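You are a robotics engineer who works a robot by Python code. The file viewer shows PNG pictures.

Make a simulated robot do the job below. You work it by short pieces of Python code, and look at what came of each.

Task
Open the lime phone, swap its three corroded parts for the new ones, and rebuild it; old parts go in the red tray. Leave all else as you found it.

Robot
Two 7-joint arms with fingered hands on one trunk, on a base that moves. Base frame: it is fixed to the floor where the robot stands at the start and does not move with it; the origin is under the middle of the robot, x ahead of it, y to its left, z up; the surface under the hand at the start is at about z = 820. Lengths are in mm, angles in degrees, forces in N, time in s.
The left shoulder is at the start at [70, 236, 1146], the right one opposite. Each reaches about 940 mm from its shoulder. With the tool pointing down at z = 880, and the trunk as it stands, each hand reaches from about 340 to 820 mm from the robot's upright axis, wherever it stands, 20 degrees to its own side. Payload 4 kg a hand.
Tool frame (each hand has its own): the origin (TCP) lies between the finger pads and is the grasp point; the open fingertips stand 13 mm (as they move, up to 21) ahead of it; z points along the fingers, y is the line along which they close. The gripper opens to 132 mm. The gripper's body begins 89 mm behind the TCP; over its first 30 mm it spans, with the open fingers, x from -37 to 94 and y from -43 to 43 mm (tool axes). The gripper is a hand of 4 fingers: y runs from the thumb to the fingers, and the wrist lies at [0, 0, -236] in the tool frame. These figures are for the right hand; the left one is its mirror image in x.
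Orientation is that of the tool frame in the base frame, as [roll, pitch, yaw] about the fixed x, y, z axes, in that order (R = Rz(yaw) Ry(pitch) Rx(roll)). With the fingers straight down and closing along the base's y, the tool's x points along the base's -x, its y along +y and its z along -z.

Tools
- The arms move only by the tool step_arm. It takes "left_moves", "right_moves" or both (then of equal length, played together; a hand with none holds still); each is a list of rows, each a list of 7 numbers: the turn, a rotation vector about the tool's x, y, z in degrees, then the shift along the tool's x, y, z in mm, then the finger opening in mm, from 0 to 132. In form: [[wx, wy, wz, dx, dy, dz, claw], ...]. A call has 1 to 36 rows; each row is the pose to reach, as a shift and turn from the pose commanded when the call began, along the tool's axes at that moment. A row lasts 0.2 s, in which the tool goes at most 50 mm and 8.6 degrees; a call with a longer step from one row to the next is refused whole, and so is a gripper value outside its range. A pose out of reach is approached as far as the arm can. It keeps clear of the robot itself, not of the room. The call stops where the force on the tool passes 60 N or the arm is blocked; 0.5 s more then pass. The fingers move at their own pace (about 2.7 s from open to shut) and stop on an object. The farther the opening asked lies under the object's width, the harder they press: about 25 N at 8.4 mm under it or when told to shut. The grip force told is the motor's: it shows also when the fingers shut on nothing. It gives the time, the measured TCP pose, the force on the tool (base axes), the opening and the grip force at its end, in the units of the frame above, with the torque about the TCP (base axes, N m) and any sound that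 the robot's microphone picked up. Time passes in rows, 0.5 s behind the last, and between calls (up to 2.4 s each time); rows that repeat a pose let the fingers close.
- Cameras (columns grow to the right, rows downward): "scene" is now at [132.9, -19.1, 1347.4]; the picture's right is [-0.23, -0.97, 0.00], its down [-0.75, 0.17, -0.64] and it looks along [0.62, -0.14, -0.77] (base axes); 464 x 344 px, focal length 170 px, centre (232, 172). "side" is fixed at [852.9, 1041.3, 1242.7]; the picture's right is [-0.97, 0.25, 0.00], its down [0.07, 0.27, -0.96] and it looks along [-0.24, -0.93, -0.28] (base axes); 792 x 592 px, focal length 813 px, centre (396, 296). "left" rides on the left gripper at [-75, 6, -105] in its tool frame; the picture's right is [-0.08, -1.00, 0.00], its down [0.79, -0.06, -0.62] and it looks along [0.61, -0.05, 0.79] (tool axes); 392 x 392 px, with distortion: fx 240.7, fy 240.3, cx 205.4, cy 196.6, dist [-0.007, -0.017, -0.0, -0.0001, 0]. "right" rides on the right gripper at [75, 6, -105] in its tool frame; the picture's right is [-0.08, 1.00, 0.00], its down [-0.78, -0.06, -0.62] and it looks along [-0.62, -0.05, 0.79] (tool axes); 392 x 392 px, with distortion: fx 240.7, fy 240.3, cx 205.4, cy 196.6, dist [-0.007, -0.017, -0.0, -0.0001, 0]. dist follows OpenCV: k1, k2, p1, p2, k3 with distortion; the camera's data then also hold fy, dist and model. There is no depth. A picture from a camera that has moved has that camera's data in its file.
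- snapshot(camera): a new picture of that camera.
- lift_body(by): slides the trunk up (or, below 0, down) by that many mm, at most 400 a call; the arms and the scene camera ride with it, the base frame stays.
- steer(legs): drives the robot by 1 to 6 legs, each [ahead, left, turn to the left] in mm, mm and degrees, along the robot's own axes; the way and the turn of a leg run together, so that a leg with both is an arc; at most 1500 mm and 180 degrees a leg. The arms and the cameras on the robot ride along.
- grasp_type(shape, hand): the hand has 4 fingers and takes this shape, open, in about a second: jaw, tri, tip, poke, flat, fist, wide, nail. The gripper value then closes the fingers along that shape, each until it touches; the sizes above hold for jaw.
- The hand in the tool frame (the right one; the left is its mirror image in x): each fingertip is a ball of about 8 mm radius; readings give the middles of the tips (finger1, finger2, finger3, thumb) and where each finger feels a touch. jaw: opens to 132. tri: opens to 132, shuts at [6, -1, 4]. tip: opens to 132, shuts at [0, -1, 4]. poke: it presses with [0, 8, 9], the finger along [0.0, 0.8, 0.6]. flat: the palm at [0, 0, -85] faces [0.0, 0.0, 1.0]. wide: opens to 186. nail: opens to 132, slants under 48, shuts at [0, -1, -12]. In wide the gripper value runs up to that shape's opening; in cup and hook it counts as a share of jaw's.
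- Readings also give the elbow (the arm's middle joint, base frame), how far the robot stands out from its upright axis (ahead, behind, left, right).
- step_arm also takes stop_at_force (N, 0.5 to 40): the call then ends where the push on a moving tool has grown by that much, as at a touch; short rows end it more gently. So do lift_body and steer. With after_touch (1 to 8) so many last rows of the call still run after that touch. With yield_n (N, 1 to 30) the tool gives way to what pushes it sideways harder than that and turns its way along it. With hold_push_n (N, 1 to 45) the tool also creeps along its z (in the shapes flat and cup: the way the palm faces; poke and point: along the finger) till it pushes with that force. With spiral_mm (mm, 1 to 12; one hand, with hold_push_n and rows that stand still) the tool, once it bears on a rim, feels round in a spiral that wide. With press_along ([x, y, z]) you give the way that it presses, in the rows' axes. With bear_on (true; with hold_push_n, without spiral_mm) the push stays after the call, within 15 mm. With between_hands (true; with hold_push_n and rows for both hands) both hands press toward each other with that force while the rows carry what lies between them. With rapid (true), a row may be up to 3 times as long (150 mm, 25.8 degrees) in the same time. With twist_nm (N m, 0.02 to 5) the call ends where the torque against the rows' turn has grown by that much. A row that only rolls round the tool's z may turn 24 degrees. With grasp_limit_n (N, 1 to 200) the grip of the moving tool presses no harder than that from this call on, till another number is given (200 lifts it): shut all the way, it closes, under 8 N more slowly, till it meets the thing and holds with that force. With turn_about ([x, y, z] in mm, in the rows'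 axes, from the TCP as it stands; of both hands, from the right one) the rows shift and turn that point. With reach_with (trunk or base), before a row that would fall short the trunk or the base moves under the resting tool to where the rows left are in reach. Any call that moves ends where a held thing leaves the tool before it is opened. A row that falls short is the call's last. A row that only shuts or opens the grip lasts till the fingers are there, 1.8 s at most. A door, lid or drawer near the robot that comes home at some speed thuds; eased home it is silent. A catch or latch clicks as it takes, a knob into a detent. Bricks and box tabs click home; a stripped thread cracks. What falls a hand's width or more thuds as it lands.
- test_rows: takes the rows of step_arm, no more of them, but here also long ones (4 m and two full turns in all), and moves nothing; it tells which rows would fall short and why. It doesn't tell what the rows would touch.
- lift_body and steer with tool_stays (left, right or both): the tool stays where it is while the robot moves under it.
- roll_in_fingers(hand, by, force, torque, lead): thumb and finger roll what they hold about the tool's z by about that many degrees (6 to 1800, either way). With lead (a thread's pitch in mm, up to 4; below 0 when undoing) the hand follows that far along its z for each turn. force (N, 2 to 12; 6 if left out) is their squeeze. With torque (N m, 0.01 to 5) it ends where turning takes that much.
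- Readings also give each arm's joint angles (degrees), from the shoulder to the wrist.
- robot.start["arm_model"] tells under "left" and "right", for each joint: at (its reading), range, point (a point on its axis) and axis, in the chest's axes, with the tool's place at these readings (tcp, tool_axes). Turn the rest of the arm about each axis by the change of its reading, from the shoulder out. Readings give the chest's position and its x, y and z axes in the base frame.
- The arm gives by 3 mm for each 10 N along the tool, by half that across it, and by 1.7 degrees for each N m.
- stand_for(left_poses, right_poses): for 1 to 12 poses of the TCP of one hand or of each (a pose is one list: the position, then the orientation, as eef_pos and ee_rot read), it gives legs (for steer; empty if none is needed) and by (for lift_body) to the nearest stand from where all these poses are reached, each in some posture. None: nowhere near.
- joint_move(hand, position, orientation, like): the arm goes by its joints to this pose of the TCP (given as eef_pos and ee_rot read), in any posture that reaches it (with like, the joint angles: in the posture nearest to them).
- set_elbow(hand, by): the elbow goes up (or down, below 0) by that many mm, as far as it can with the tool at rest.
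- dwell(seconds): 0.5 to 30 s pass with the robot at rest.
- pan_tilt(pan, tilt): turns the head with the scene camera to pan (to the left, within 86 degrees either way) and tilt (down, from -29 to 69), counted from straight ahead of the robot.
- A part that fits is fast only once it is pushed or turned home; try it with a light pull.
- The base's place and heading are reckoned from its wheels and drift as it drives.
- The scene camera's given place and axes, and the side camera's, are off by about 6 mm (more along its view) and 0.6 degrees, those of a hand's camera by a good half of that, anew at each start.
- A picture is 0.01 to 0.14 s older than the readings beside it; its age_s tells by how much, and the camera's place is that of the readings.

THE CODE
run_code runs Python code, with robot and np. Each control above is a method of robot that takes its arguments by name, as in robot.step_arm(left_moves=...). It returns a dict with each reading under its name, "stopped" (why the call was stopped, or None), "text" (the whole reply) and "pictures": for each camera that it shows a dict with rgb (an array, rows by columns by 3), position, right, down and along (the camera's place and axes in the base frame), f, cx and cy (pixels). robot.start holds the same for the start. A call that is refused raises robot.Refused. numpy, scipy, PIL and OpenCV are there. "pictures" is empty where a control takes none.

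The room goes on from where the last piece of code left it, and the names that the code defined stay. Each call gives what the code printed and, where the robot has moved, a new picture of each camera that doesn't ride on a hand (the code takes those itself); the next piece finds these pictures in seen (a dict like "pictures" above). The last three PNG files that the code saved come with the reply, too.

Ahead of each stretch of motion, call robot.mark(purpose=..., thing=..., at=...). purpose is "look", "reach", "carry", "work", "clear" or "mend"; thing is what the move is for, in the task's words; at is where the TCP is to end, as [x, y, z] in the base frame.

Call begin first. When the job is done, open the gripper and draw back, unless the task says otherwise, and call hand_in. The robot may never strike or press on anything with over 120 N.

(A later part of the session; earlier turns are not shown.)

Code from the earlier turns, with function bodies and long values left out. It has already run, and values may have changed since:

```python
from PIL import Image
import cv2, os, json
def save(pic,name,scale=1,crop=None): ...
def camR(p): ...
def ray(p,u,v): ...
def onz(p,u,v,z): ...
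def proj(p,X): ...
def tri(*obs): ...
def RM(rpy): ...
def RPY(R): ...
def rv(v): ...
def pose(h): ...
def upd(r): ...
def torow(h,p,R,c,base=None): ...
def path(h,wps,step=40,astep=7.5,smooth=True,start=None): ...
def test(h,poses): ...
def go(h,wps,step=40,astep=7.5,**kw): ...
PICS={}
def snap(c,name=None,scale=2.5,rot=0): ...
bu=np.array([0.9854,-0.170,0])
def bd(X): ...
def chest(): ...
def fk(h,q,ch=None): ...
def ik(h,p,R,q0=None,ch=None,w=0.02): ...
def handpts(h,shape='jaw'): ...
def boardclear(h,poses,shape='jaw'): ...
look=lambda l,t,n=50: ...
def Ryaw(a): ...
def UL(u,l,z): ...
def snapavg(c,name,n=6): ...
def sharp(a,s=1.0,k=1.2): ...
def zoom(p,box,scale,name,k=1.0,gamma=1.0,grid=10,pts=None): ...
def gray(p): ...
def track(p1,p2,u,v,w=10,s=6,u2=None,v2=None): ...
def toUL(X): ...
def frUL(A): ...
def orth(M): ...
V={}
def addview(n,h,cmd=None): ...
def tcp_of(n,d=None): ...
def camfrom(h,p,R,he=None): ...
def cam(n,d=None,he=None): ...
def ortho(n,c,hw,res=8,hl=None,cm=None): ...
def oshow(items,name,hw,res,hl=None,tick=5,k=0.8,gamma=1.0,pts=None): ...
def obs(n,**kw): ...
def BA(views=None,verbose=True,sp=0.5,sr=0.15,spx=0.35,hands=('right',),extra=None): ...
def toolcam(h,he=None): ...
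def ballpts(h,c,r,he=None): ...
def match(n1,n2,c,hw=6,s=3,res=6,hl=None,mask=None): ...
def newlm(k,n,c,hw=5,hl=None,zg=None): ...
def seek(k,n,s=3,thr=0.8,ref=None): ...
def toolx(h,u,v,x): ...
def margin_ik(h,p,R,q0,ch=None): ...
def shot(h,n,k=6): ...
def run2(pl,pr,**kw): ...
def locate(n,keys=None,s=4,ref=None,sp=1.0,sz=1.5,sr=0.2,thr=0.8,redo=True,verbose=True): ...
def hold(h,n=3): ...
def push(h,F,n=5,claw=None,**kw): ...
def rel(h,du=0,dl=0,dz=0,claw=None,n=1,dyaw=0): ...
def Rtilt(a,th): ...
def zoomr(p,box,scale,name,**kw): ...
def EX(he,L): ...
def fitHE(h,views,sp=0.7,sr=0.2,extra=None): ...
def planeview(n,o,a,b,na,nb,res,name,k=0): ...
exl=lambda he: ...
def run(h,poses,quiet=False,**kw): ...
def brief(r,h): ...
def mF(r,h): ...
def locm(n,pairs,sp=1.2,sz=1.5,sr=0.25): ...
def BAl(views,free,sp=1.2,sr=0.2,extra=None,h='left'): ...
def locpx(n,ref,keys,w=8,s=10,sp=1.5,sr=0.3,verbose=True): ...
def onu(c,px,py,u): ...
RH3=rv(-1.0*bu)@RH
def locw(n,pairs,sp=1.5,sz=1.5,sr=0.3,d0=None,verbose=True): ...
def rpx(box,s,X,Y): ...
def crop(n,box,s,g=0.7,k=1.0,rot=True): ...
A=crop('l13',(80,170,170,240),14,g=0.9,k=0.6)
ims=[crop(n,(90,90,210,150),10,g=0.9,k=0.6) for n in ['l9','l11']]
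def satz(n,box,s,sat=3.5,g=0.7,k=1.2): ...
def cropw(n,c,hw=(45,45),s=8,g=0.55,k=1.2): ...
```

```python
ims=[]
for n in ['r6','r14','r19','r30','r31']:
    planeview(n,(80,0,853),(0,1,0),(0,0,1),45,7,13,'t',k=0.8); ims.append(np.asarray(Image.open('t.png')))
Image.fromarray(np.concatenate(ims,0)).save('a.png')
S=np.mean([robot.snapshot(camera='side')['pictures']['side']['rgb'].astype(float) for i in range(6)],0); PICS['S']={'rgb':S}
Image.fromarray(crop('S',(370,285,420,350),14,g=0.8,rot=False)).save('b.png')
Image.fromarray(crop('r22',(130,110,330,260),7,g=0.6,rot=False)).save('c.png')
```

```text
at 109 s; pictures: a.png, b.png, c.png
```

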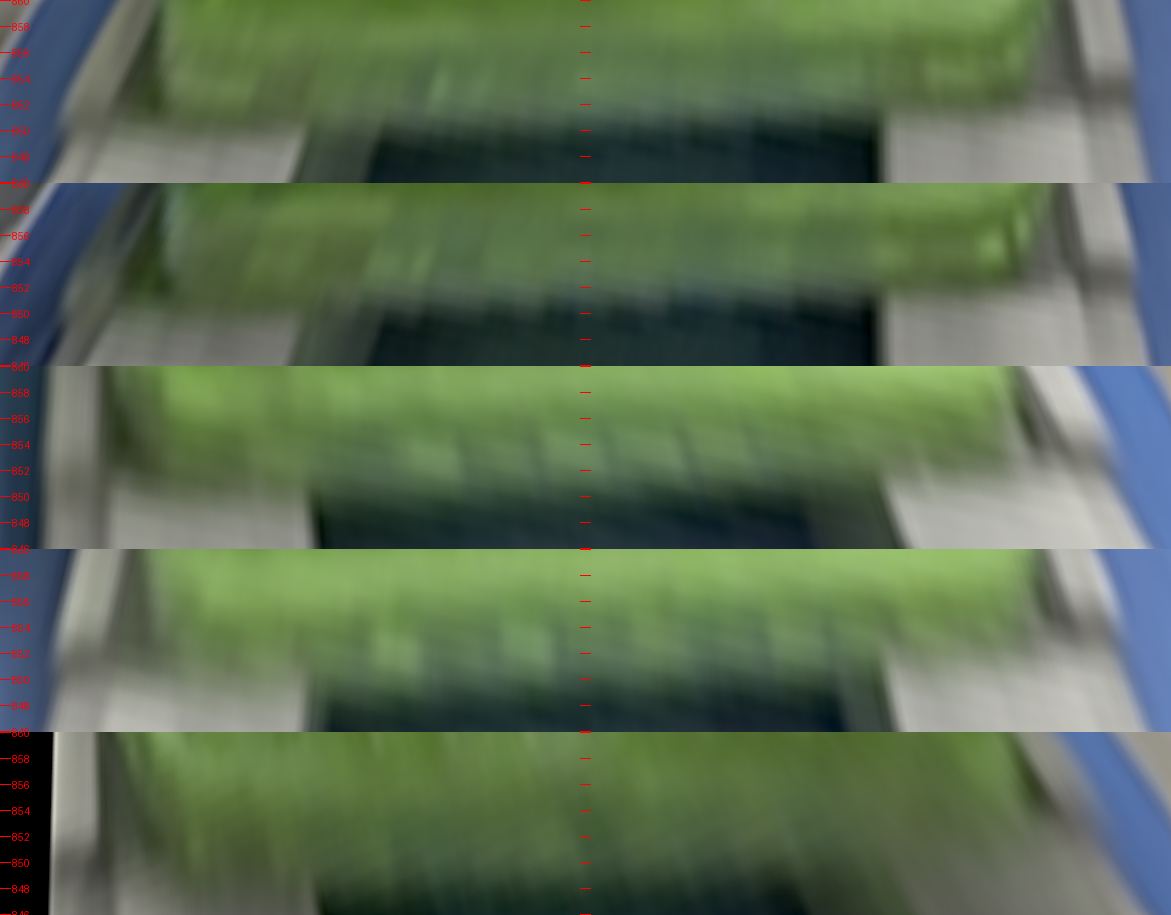

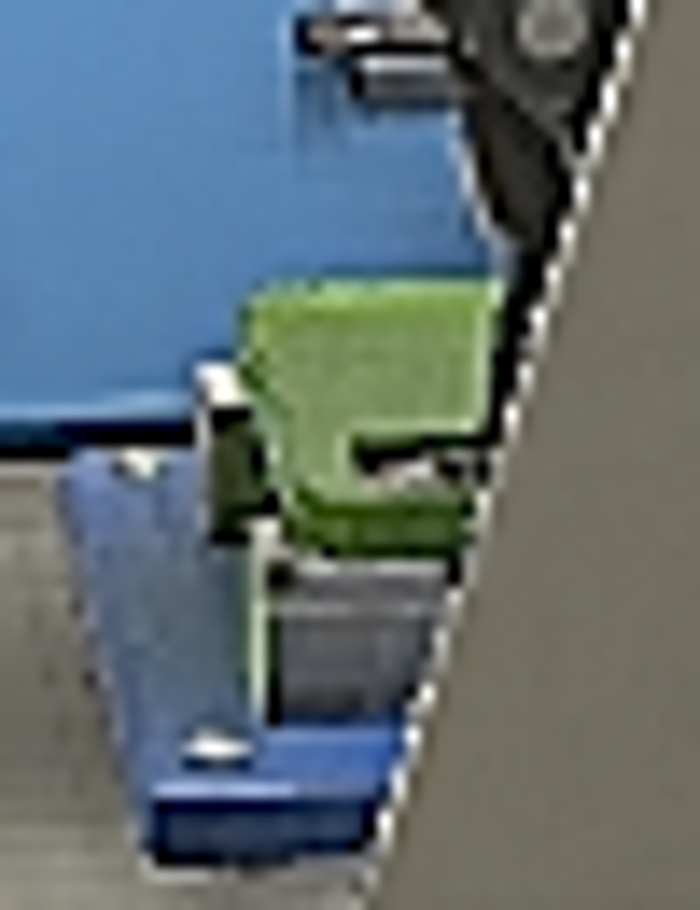

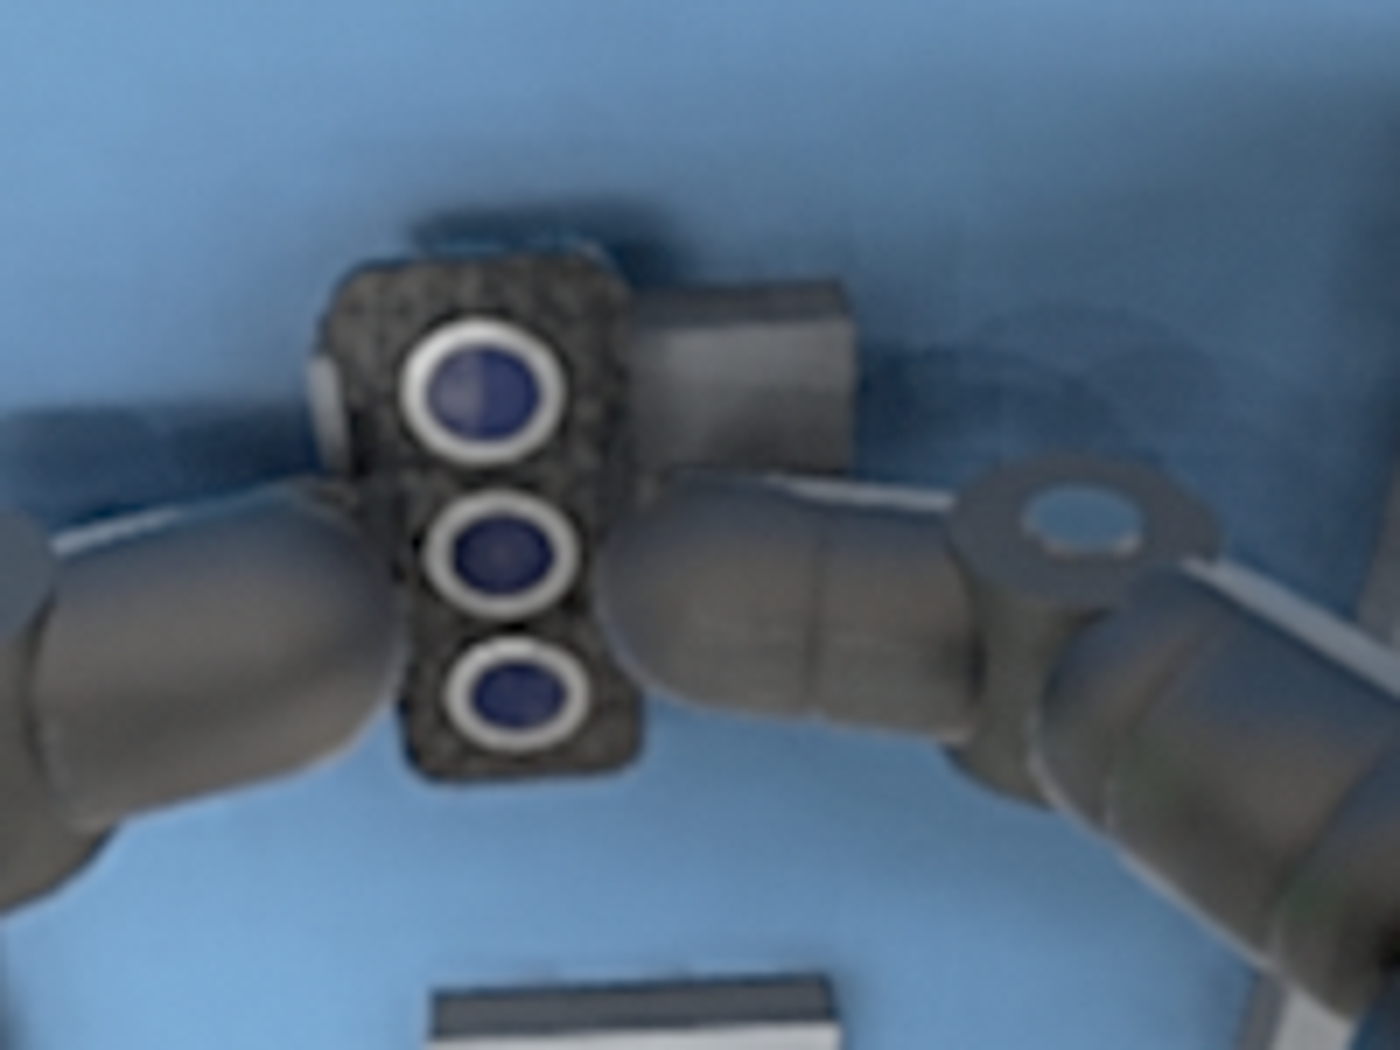

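```python
robot.mark(purpose='work',thing='back cover (seat the pinch lower)',at=UL(-10.6,0.5,857.2).tolist())
RH4=rv(-0.4*bu)@RH3
r=go('left',[(UL(-10.6,0.2,857.2),RH4,60)],step=1.5)
robot.mark(purpose='work',thing='lime phone (hold it down)',at=UL(114.5,27.4,858).tolist())
r=push('right',29,n=4,bear_on=True)
brief(r,'left'); print(r['left_fingertips'],r['right_fingertips'],r['left_moment'])
shot('left','l23'); 
zoomr('l23',(50,0,392,230),4,'a',gamma=0.8,grid=20)
shot('right','r36'); zoom('r36',(0,0,392,392),3,'b',gamma=0.8,grid=20)
```

```text
left t 110.3 stop None UL [-12.7  -1.4 860. ] cmd [-10.6   0.2 857.2] rot [178.9, -35.1, -8.9] F [0.9, -0.7, 3.6] w 72.2 g 10.5
    left_touch: [-, [0.0, 37.5, 5.0], -, [-0.7, -38.9, 4.0]] | right_still pressing with: 22 | right_touch: [-, [0.3, 63.5, 10.2], -, -]
right t 111.2 stop None UL [112.6  27.9 860. ] cmd [114.5  27.4 851.5] rot [177.2, 0.5, -99.6] F [1.6, -2.1, 28.2] w 112.0 g 0.1
    left_mean force: [1.29, -1.26, 3.4] | left_touch: [-, [0.4, 37.8, 4.9], -, [-0.2, -38.4, 4.1]] | right_mean force: [0.56, -1.48, 26.13] | right_still pressing with: 29 | right_touch: [-, [0.4, 64.2, 9.2], -, -]
left t 111.2 stop None UL [-12.7  -1.4 859.9] cmd [-10.6   0.2 857.2] rot [178.8, -35.1, -8.8] F [1.2, -0.2, 3.3] w 72.2 g 9.7
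    left_mean force: [1.29, -1.26, 3.4] | left_touch: [-, [0.4, 37.8, 4.9], -, [-0.2, -38.4, 4.1]] | right_mean force: [0.56, -1.48, 26.13] | right_still pressing with: 29 | right_touch: [-, [0.4, 64.2, 9.2], -, -]
[[-23.1, 87.3, 0.6], [0.0, 44.1, 5.7], [23.4, 78.4, 2.7], [0.1, -46.2, 2.9]] [[22.7, 101.9, -11.6], [0.8, 63.7, 5.1], [-23.6, 100.6, -12.0], [-0.1, -66.2, 4.3]] [0.16, -0.05, 0.02]
at 111 s; pictures: scene, side, a.png, b.png
```

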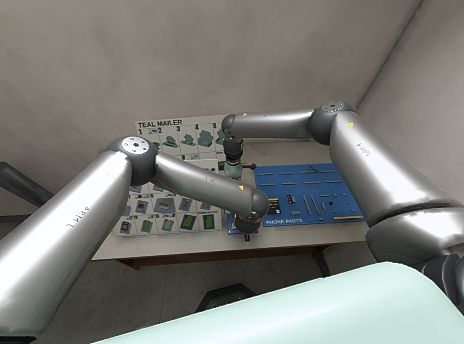

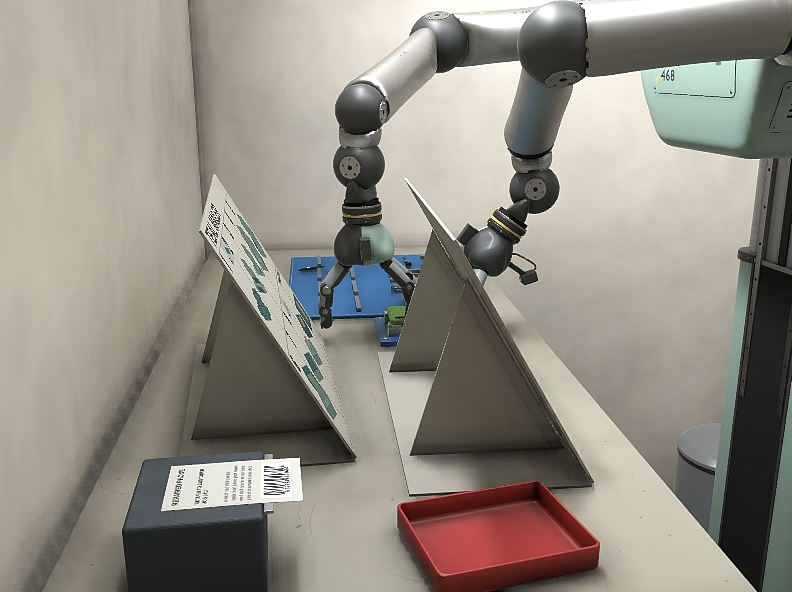

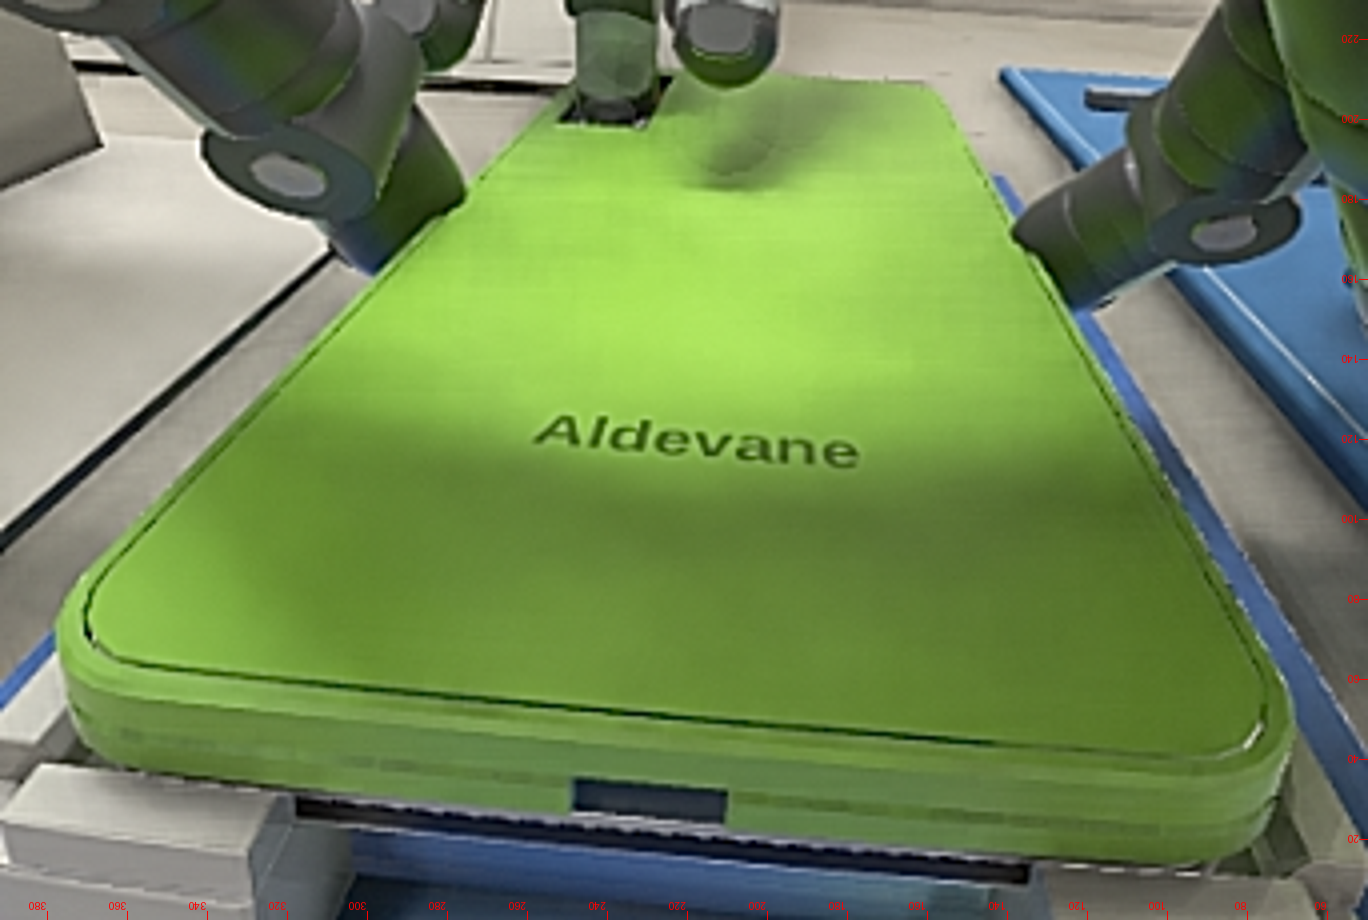

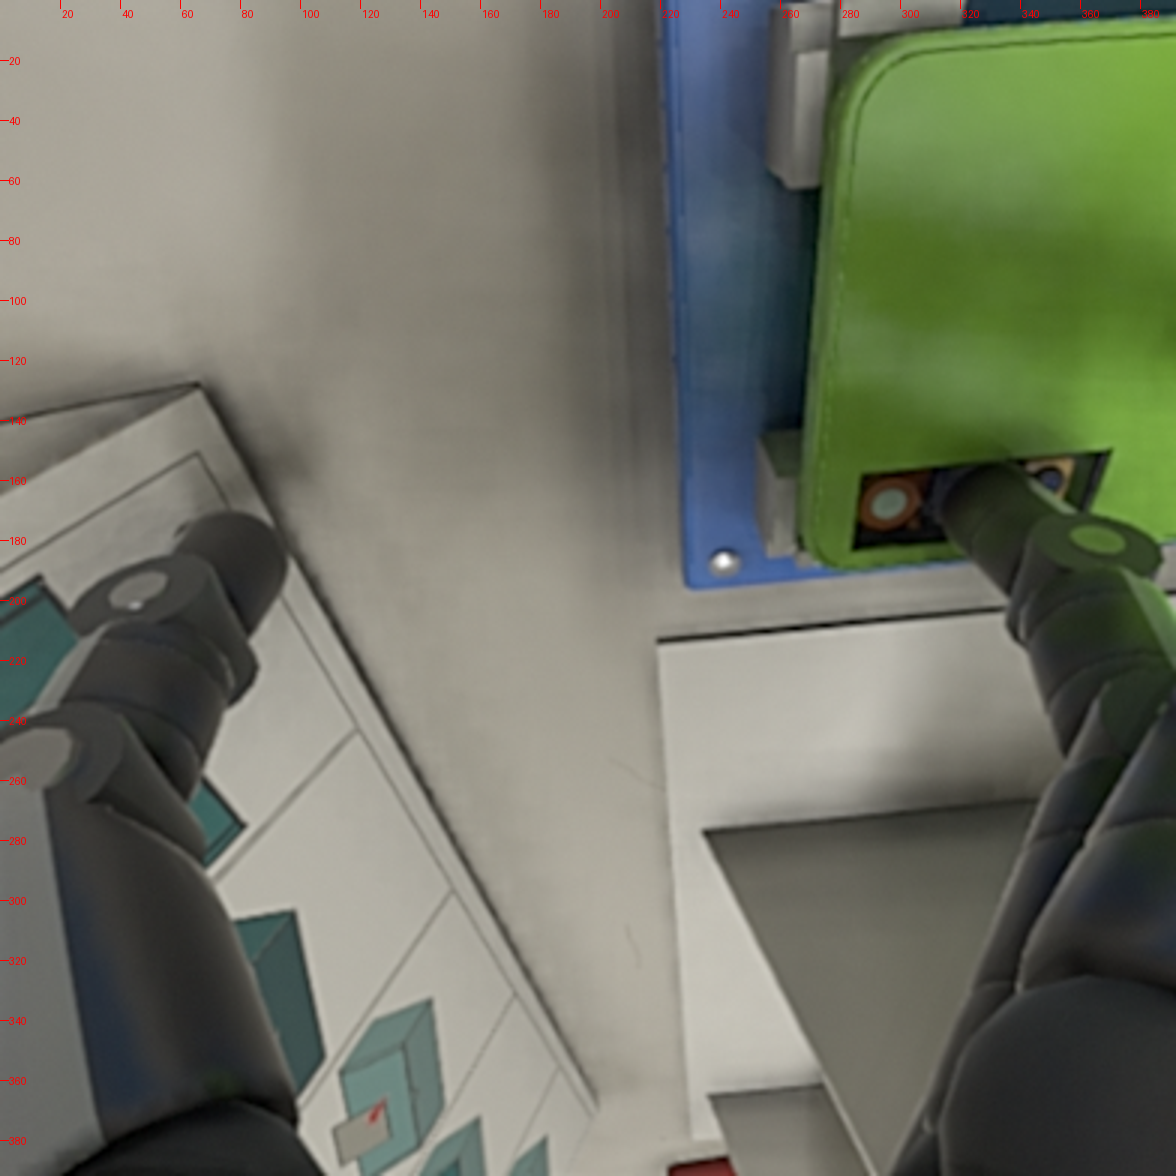

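```python
A=crop('l20',(280,150,345,215),12,g=0.6); B=crop('l20',(50,135,130,200),12,g=0.6)
Image.fromarray(np.concatenate([A,B],1)).save('a.png')
A=crop('l12',(230,190,290,260),12,g=0.6); B=crop('l18',(195,180,285,250),12,g=0.6)
Image.fromarray(np.concatenate([A,B],1)).save('b.png')
b20=(50,0,392,230)
for nm,X,Y,x in (('thumb joint',233,170,-10),('finger joint',1280,228,-9),('thumb nail',273,240,-5),('finger nail',1175,297,-5)):
    print(nm,toolx('left',*rpx(b20,4,X,Y),x).round(1))
print([ (n,V[n].get('w_')) for n in V if n[0]=='r'])
A=crop('r7',(100,120,340,240),6,g=0.55,rot=False); B=crop('r24',(100,120,340,240),6,g=0.55,rot=False)
Image.fromarray(np.concatenate([A,B],0)).save('c.png')
```

```text
thumb joint [-10.  -55.7 -17.3]
finger joint [ -9.   59.6 -15.5]
thumb nail [ -5.  -62.3   6. ]
finger nail [-5.  57.   7.5]
[('r0', None), ('r1', None), ('r2', None), ('r3', None), ('r4', 27.8), ('r5', 27.8), ('r6', 20.5), ('r7', 20.7), ('r8', 16.3), ('r9', 20.7), ('r10', 13.1), ('r11', 13.1), ('r12', 11.9), ('r13', 11.8), ('r14', 11.7), ('r15', 11.8), ('r16', 11.8), ('r17', 11.8), ('r18', 11.0), ('r19', 11.1), ('r20', 11.6), ('r21', 10.8), ('r22', 10.8), ('r23', 11.0), ('r24', 19.4), ('r25', 90.1), ('r26', 60.6), ('r27', 60.6), ('r28', 60.1), ('r29', 95.1), ('r30', 95.1), ('r31', 132.2), ('r32', 115.5), ('r33', 112.2), ('r34', 112.2), ('r35', 112.2), ('r36', 112.0)]
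at 111 s; pictures: a.png, b.png, c.png
```

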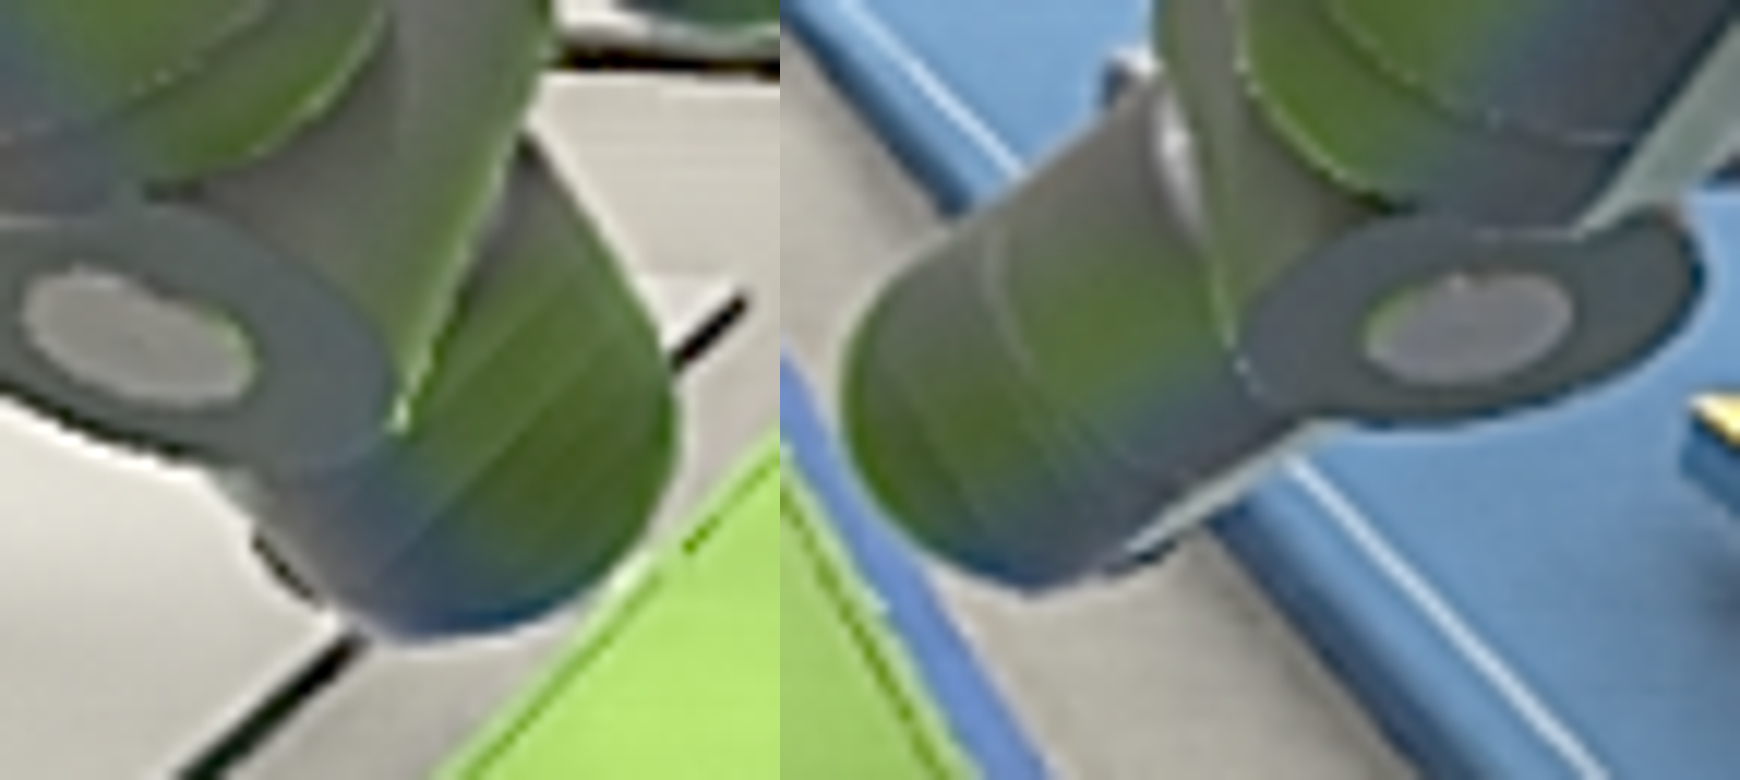

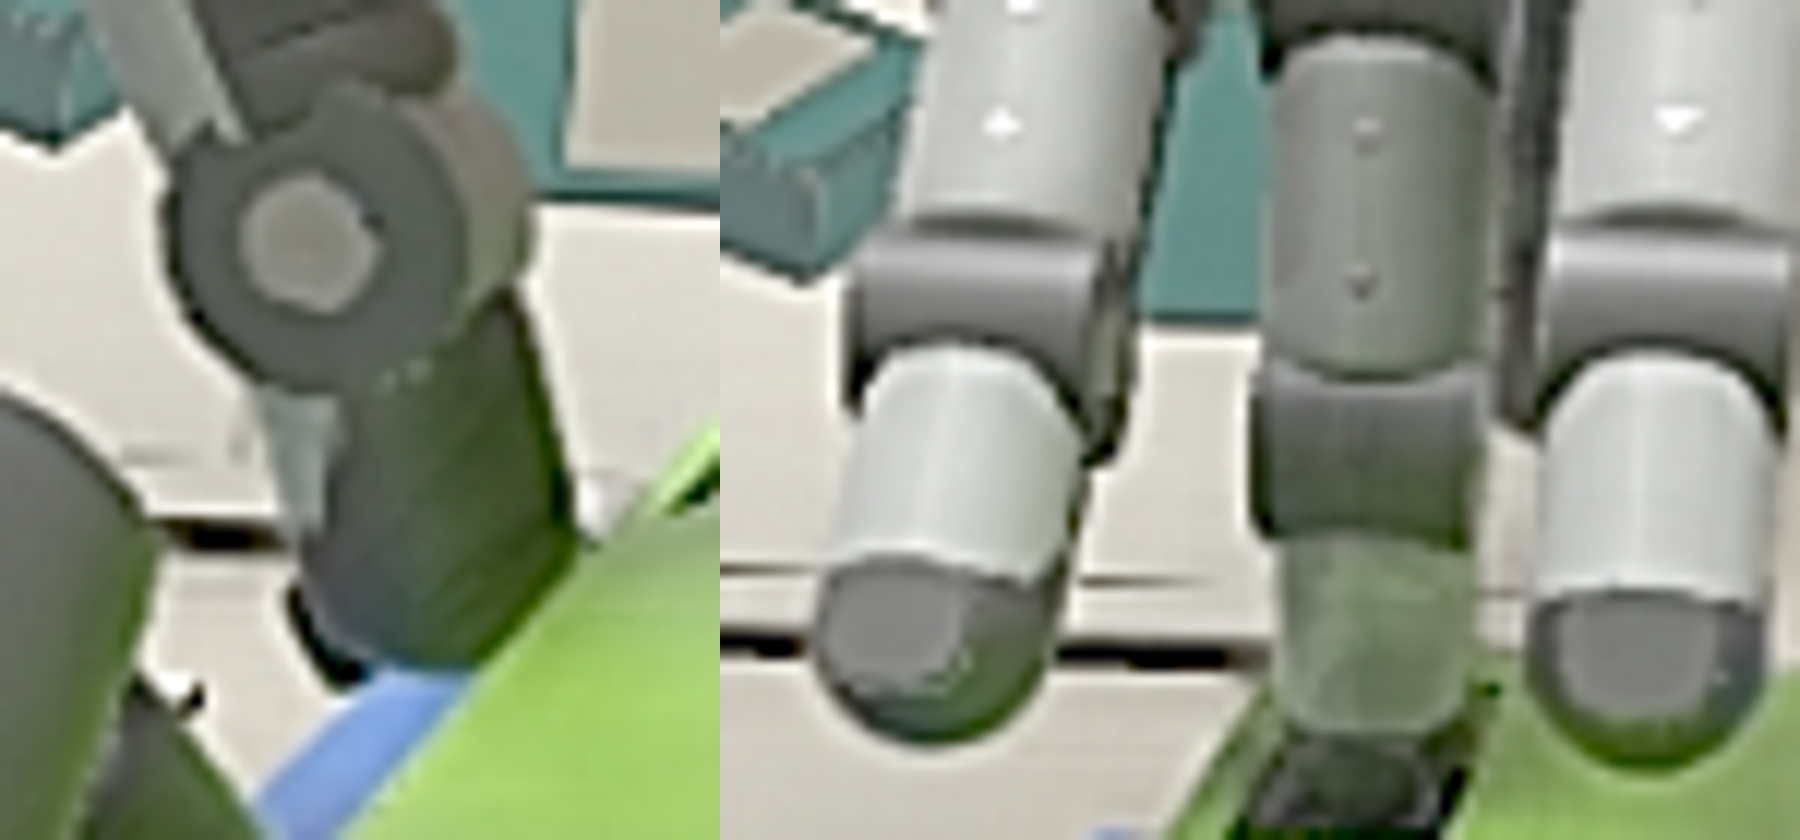

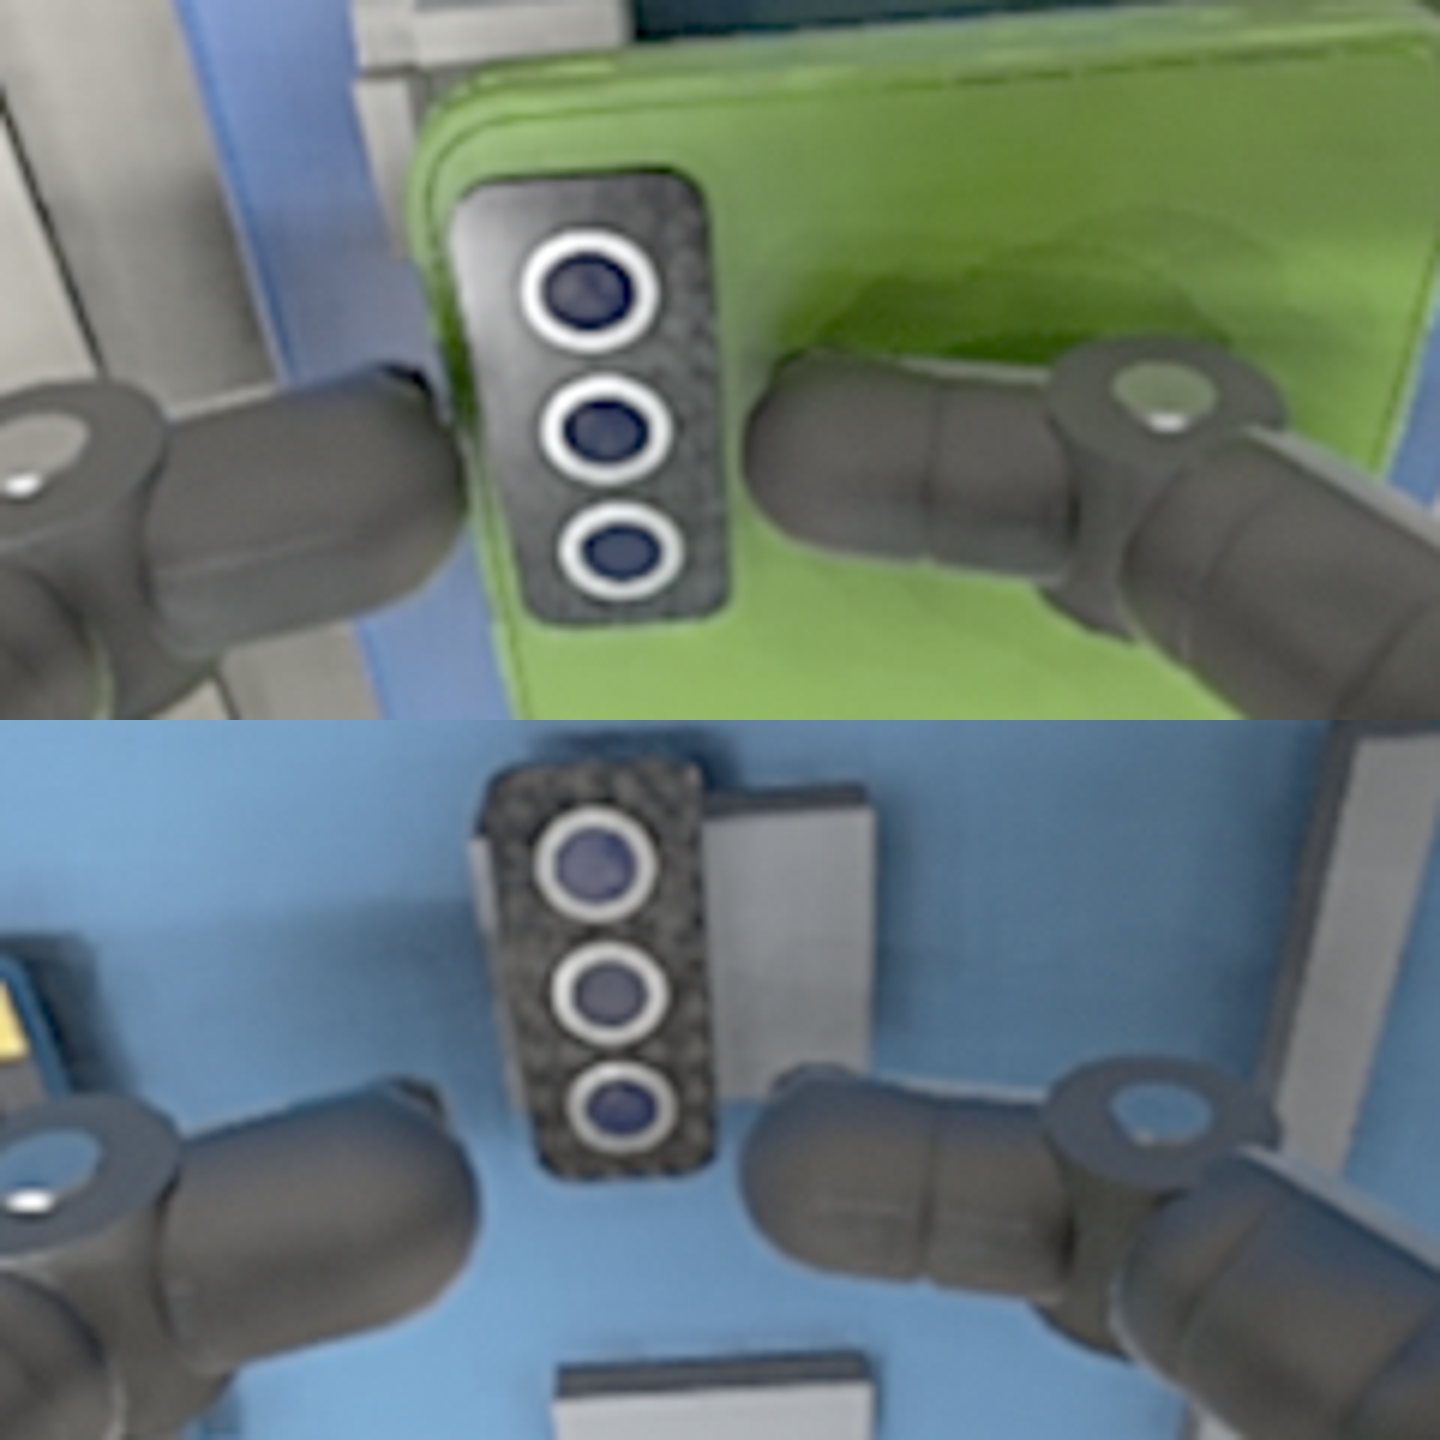

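```python
for n in ['r0','r4','r5','r20','r21','r24']:
    q=proj(cam(n),frUL(np.array([[-68,-380,829],[-68,-480,829.]]))); print(n,q.round(0).tolist())
oshow([('r4',(-66,-430,829)),],'a',22,9,hl=75,tick=10,gamma=0.7)
oshow([('r20',(-66,-430,829)),],'b',22,9,hl=75,tick=10,gamma=0.7)
Sc=np.mean([robot.snapshot(camera='scene')['pictures']['scene']['rgb'].astype(float) for i in range(6)],0); PICS['Sc']={'rgb':Sc}
Image.fromarray(crop('Sc',(250,155,375,230),11,g=0.8,rot=False)).save('c.png')
```

```text
r0 [[-16.0, -48.0], [-58.0, 6.0]]
r4 [[204.0, 225.0], [295.0, 220.0]]
r5 [[317.0, 142.0], [402.0, 137.0]]
r20 [[230.0, 241.0], [376.0, 233.0]]
r21 [[410.0, 273.0], [521.0, 262.0]]
r24 [[398.0, 256.0], [509.0, 247.0]]
at 111 s; pictures: a.png, b.png, c.png
```

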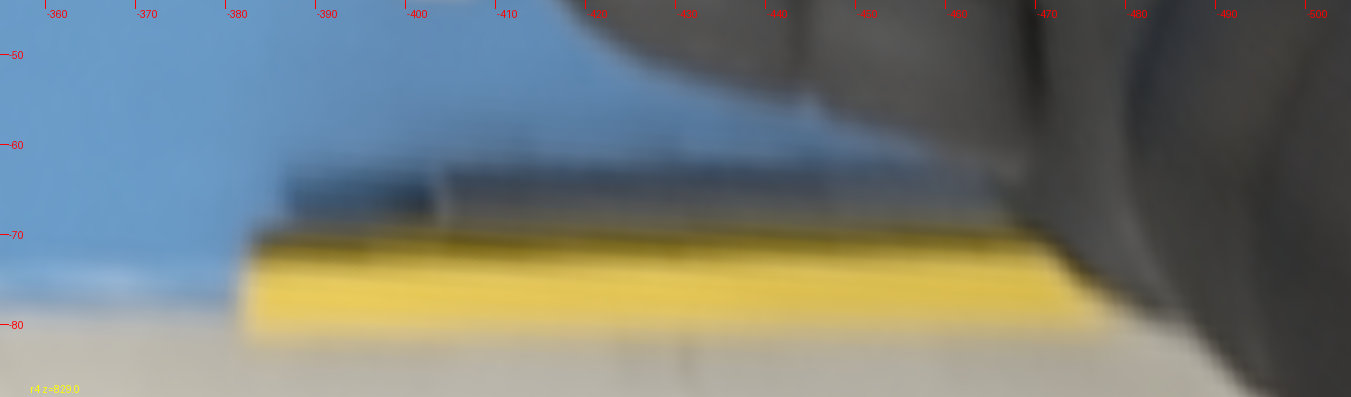

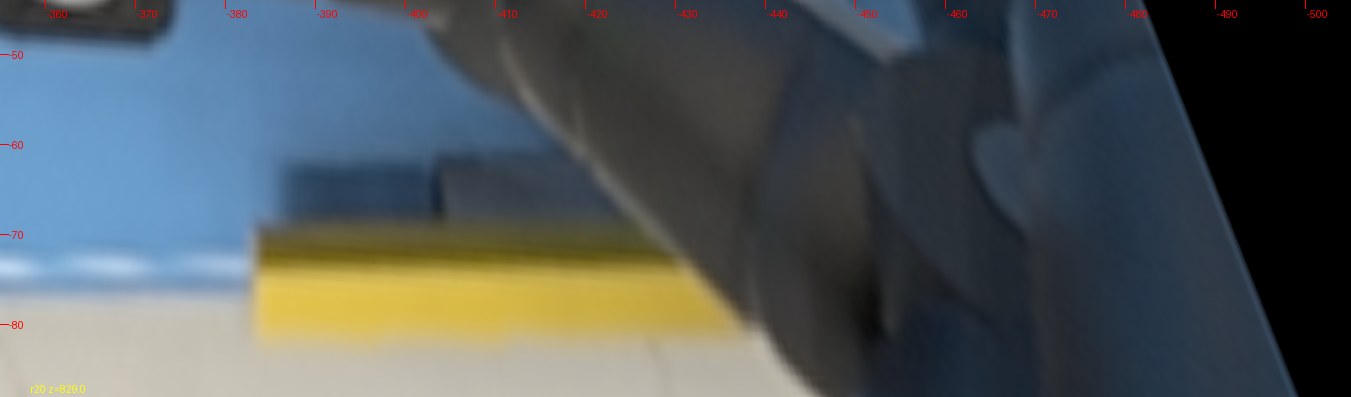

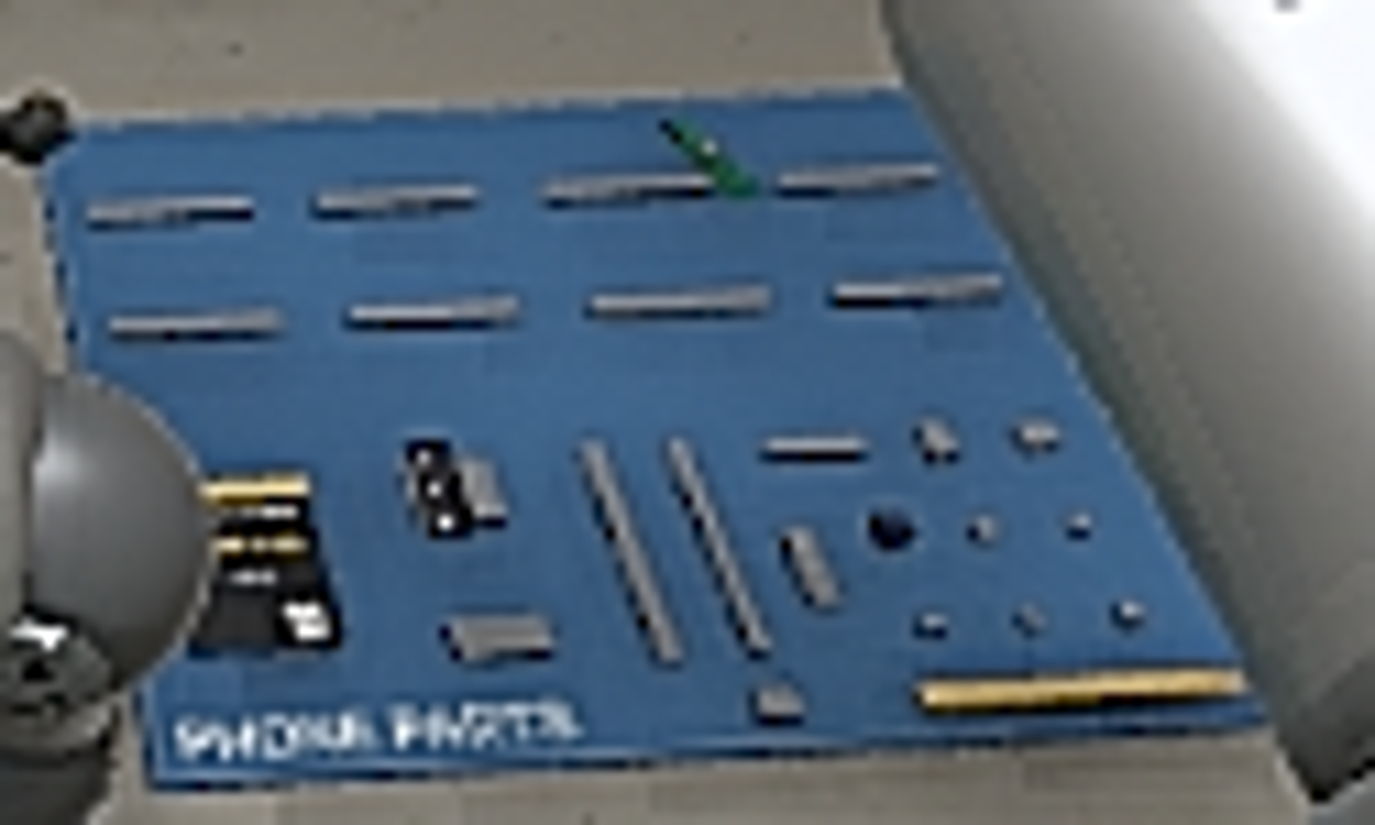

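```python
shot('left','l23b',k=16)
V['l23b']['d']=V['l20']['d']+np.r_[0,0,0.6,0,0,0]
Image.fromarray(np.concatenate([crop('l23b',(200,15,270,62),20,g=1.0,k=0.5)],0)).save('a.png')
a=V['l23b']['rgb']
import matplotlib; matplotlib.use('Agg'); import matplotlib.pyplot as plt
# profile across the near edge, averaged along it
zs=np.arange(846,861,0.1); prof=[]
for z in zs:
    q=proj(cam('l23b'),frUL(np.array([[-85.6,l,z] for l in np.arange(7,25,0.3)]))).astype(np.float32)-0.5
    prof.append(cv2.remap(a.astype(np.float32),q[None,:,0],q[None,:,1],cv2.INTER_CUBIC)[0].mean(0))
prof=np.array(prof); plt.figure(figsize=(12,5))
for i,c in enumerate('rgb'): plt.plot(zs,prof[:,i],c)
plt.xticks(np.arange(846,861,1)); plt.grid(); plt.savefig('b.png'); plt.close()
Image.fromarray(crop('l23b',(330,35,385,110),14,g=1.0,k=0.5)).save('c.png')
```

```text
Traceback (most recent call last):
  File "code98", line 6, in <module>
    import matplotlib; matplotlib.use('Agg'); import matplotlib.pyplot as plt
    ^^^^^^^^^^^^^^^^^
ModuleNotFoundError: No module named 'matplotlib'
at 111 s; pictures: a.png
```

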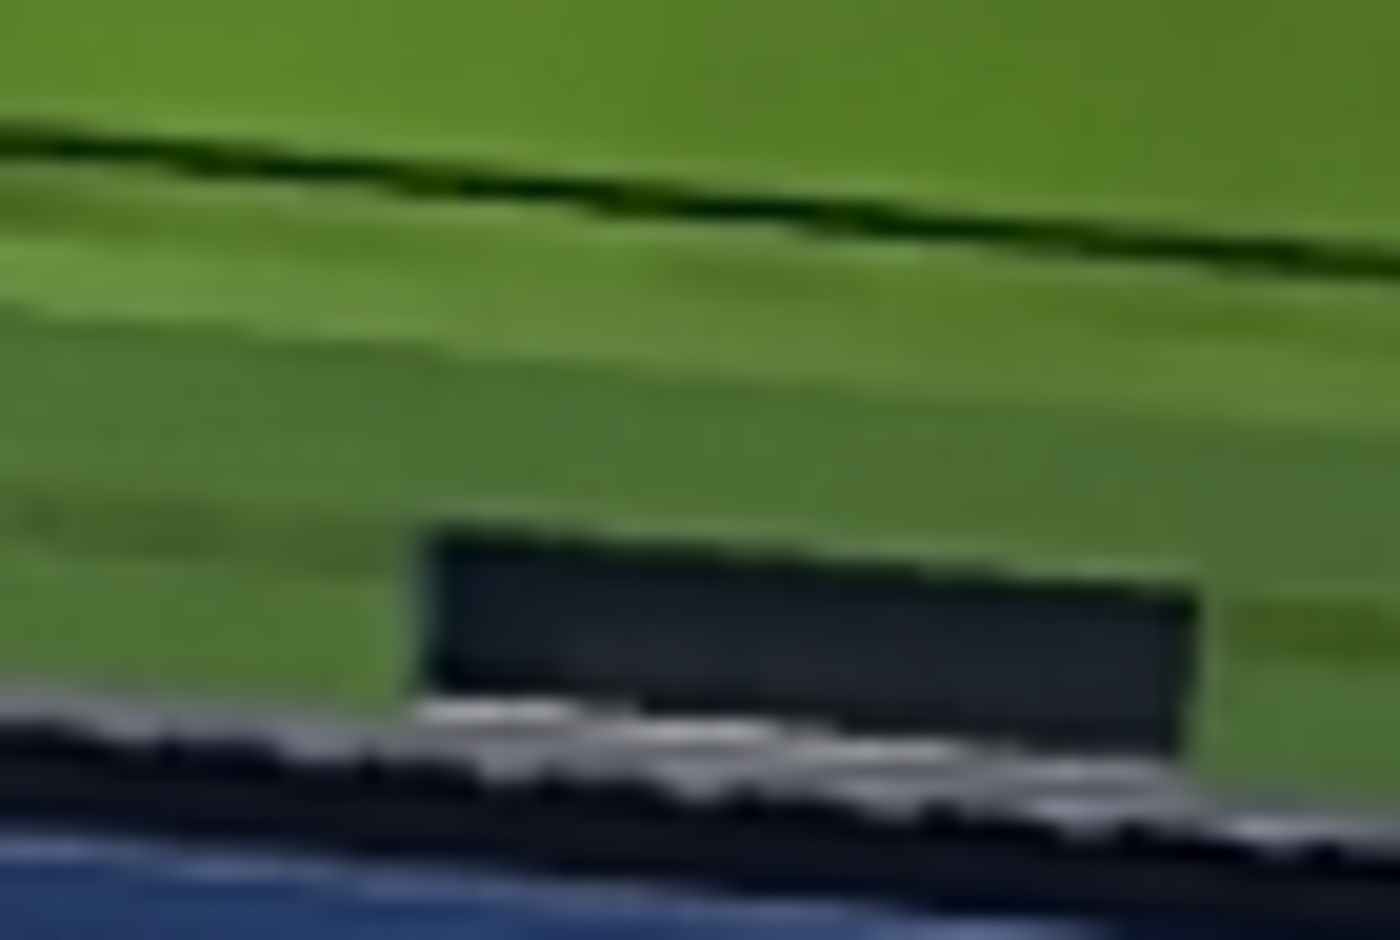

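```python
def prof(n,A,B,w=6,st=0.5):
    a=np.asarray(PICS[n]['rgb'],np.float32); A=np.array(A,float);B=np.array(B,float); t=(B-A)/np.linalg.norm(B-A); nn=np.array([-t[1],t[0]])
    out=[]
    for s in np.arange(-w,w+.01,st):
        q=(A+np.linspace(0,1,60)[:,None]*(B-A)+s*nn-0.5).astype(np.float32)
        out.append(cv2.remap(a,q[None,:,0],q[None,:,1],cv2.INTER_CUBIC)[0].mean(0))
    out=np.array(out); print(' L',' '.join('%3d'%v for v in out.mean(1))); print(' G',' '.join('%3d'%v for v in out[:,1]-(out[:,0]+out[:,2])/2))
b8=(150,135,250,200)
print('panel8 near wall left of notch'); prof('g2',rpx(b8,9,270,275),rpx(b8,9,390,318))
print('panel8 near wall right of notch'); prof('g2',rpx(b8,9,500,360),rpx(b8,9,640,410))
b12=(265,20,360,115)
print('panel12 near'); prof('g2',rpx(b12,9,985-810,540),rpx(b12,9,1160-810,606))
print('panel12 far'); prof('g2',rpx(b12,9,1240-810,93),rpx(b12,9,1380-810,147))
print('panel12 right'); prof('g2',rpx(b12,9,1380-810,230),rpx(b12,9,1220-810,560))
print('panel12 left'); prof('g2',rpx(b12,9,1080-810,250),rpx(b12,9,965-810,490))
b11=(220,0,310,95)
print('panel11 near'); prof('g1',rpx(b11,9,150,752),rpx(b11,9,300,808))
bf=(30,0,145,120)
print('final near'); prof('g2',rpx(bf,7,215,587),rpx(bf,7,360,640))
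print('final right'); prof('g2',rpx(bf,7,615,290),rpx(bf,7,460,590))
Image.fromarray(np.concatenate([crop('g2',(270,35,350,110),11,g=0.8,k=0),crop('g1',(130,0,210,60),11,g=0.8,k=0)[:660].repeat(1,0) if False else np.zeros((825,10,3),np.uint8)],1)).save('a.png')
Image.fromarray(crop('l1',(215,0,335,90),10,g=0.8,k=0.5)).save('b.png')
```

```text
panel8 near wall left of notch
 L 132 132 134 136 130 111  88  73  73  86 106 118 114  98  80  70  76  96 118 123 109  98 102 110 113
 G   3   3   3   3   3   3   2   2   2   2   2   2   2   2   2   2   2   2   2   2   1   1   1   1   0
panel8 near wall right of notch
 L 124 125 127 128 123 107  86  72  71  83 102 114 111  96  79  69  73  95 119 126 110  95  94 102 108
 G   3   3   3   2   2   2   2   2   2   2   2   2   2   2   2   2   1   2   2   2   2   1   1   0   0
panel12 near
 L  78  78  78  78  78  78  78  79  81  81  73  61  58  70  84  90  90  90  90  90  90  90  91  91  88
 G  43  43  43  43  43  43  42  41  39  34  29  22  15   9   5   3   2   1   1   1   1   1   1   1   1
panel12 far
 L 167 167 167 167 167 166 166 167 170 174 170 142  96  64  62  72  76  76  74  74  74  74  74  74  74
 G   3   3   4   4   4   4   4   4   4   4   6   8  13  19  25  31  36  39  40  41  41  41  41  41  41
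panel12 right
 L 111 112 109  96  81  73  75  83  89  90  82  68  59  64  74  79  79  77  76  76  76  76  76  76  76
 G   0   0   1   1   1   1   1   1   2   3   6  11  17  24  30  35  39  41  42  42  42  42  42  42  42
panel12 left
 L  79  79  79  80  80  79  79  79  80  81  82  81  84  93 106 115 118 118 118 114 102  95 114 153 180
 G  44  44  44  44  44  44  43  43  42  40  36  30  23  15   9   4   1   0   0   0   0   0   1   2   3
panel11 near
 L  51  51  51  51  50  50  49  49  53  64  73  67  53  53  75 104 119 118 117 119 118 110  94  80  74
 G   0   0   0   0   0   0   0   0   0   0   1   1   2   4   5   6   7   8   8   7   7   6   6   5   3
final near
 L  74  74  74  74  75  78  80  73  58  43  37  37  41  53  73  85  78  62  57  63  69  71  71  70  70
 G  41  41  41  41  39  37  33  27  21  14   8   4   2   1   0   0   0  -2  -3  -5  -6  -6  -7  -7  -7
final right
 L  81  80  80  80  80  80  80  80  80  78  70  58  48  45  50  64  79  86  85  83  81  81  81  81  80
 G  -8  -8  -8  -8  -8  -8  -8  -8  -7  -6  -4  -1   2   7  14  22  29  36  40  43  44  44  44  44  44
at 111 s; pictures: a.png, b.png
```

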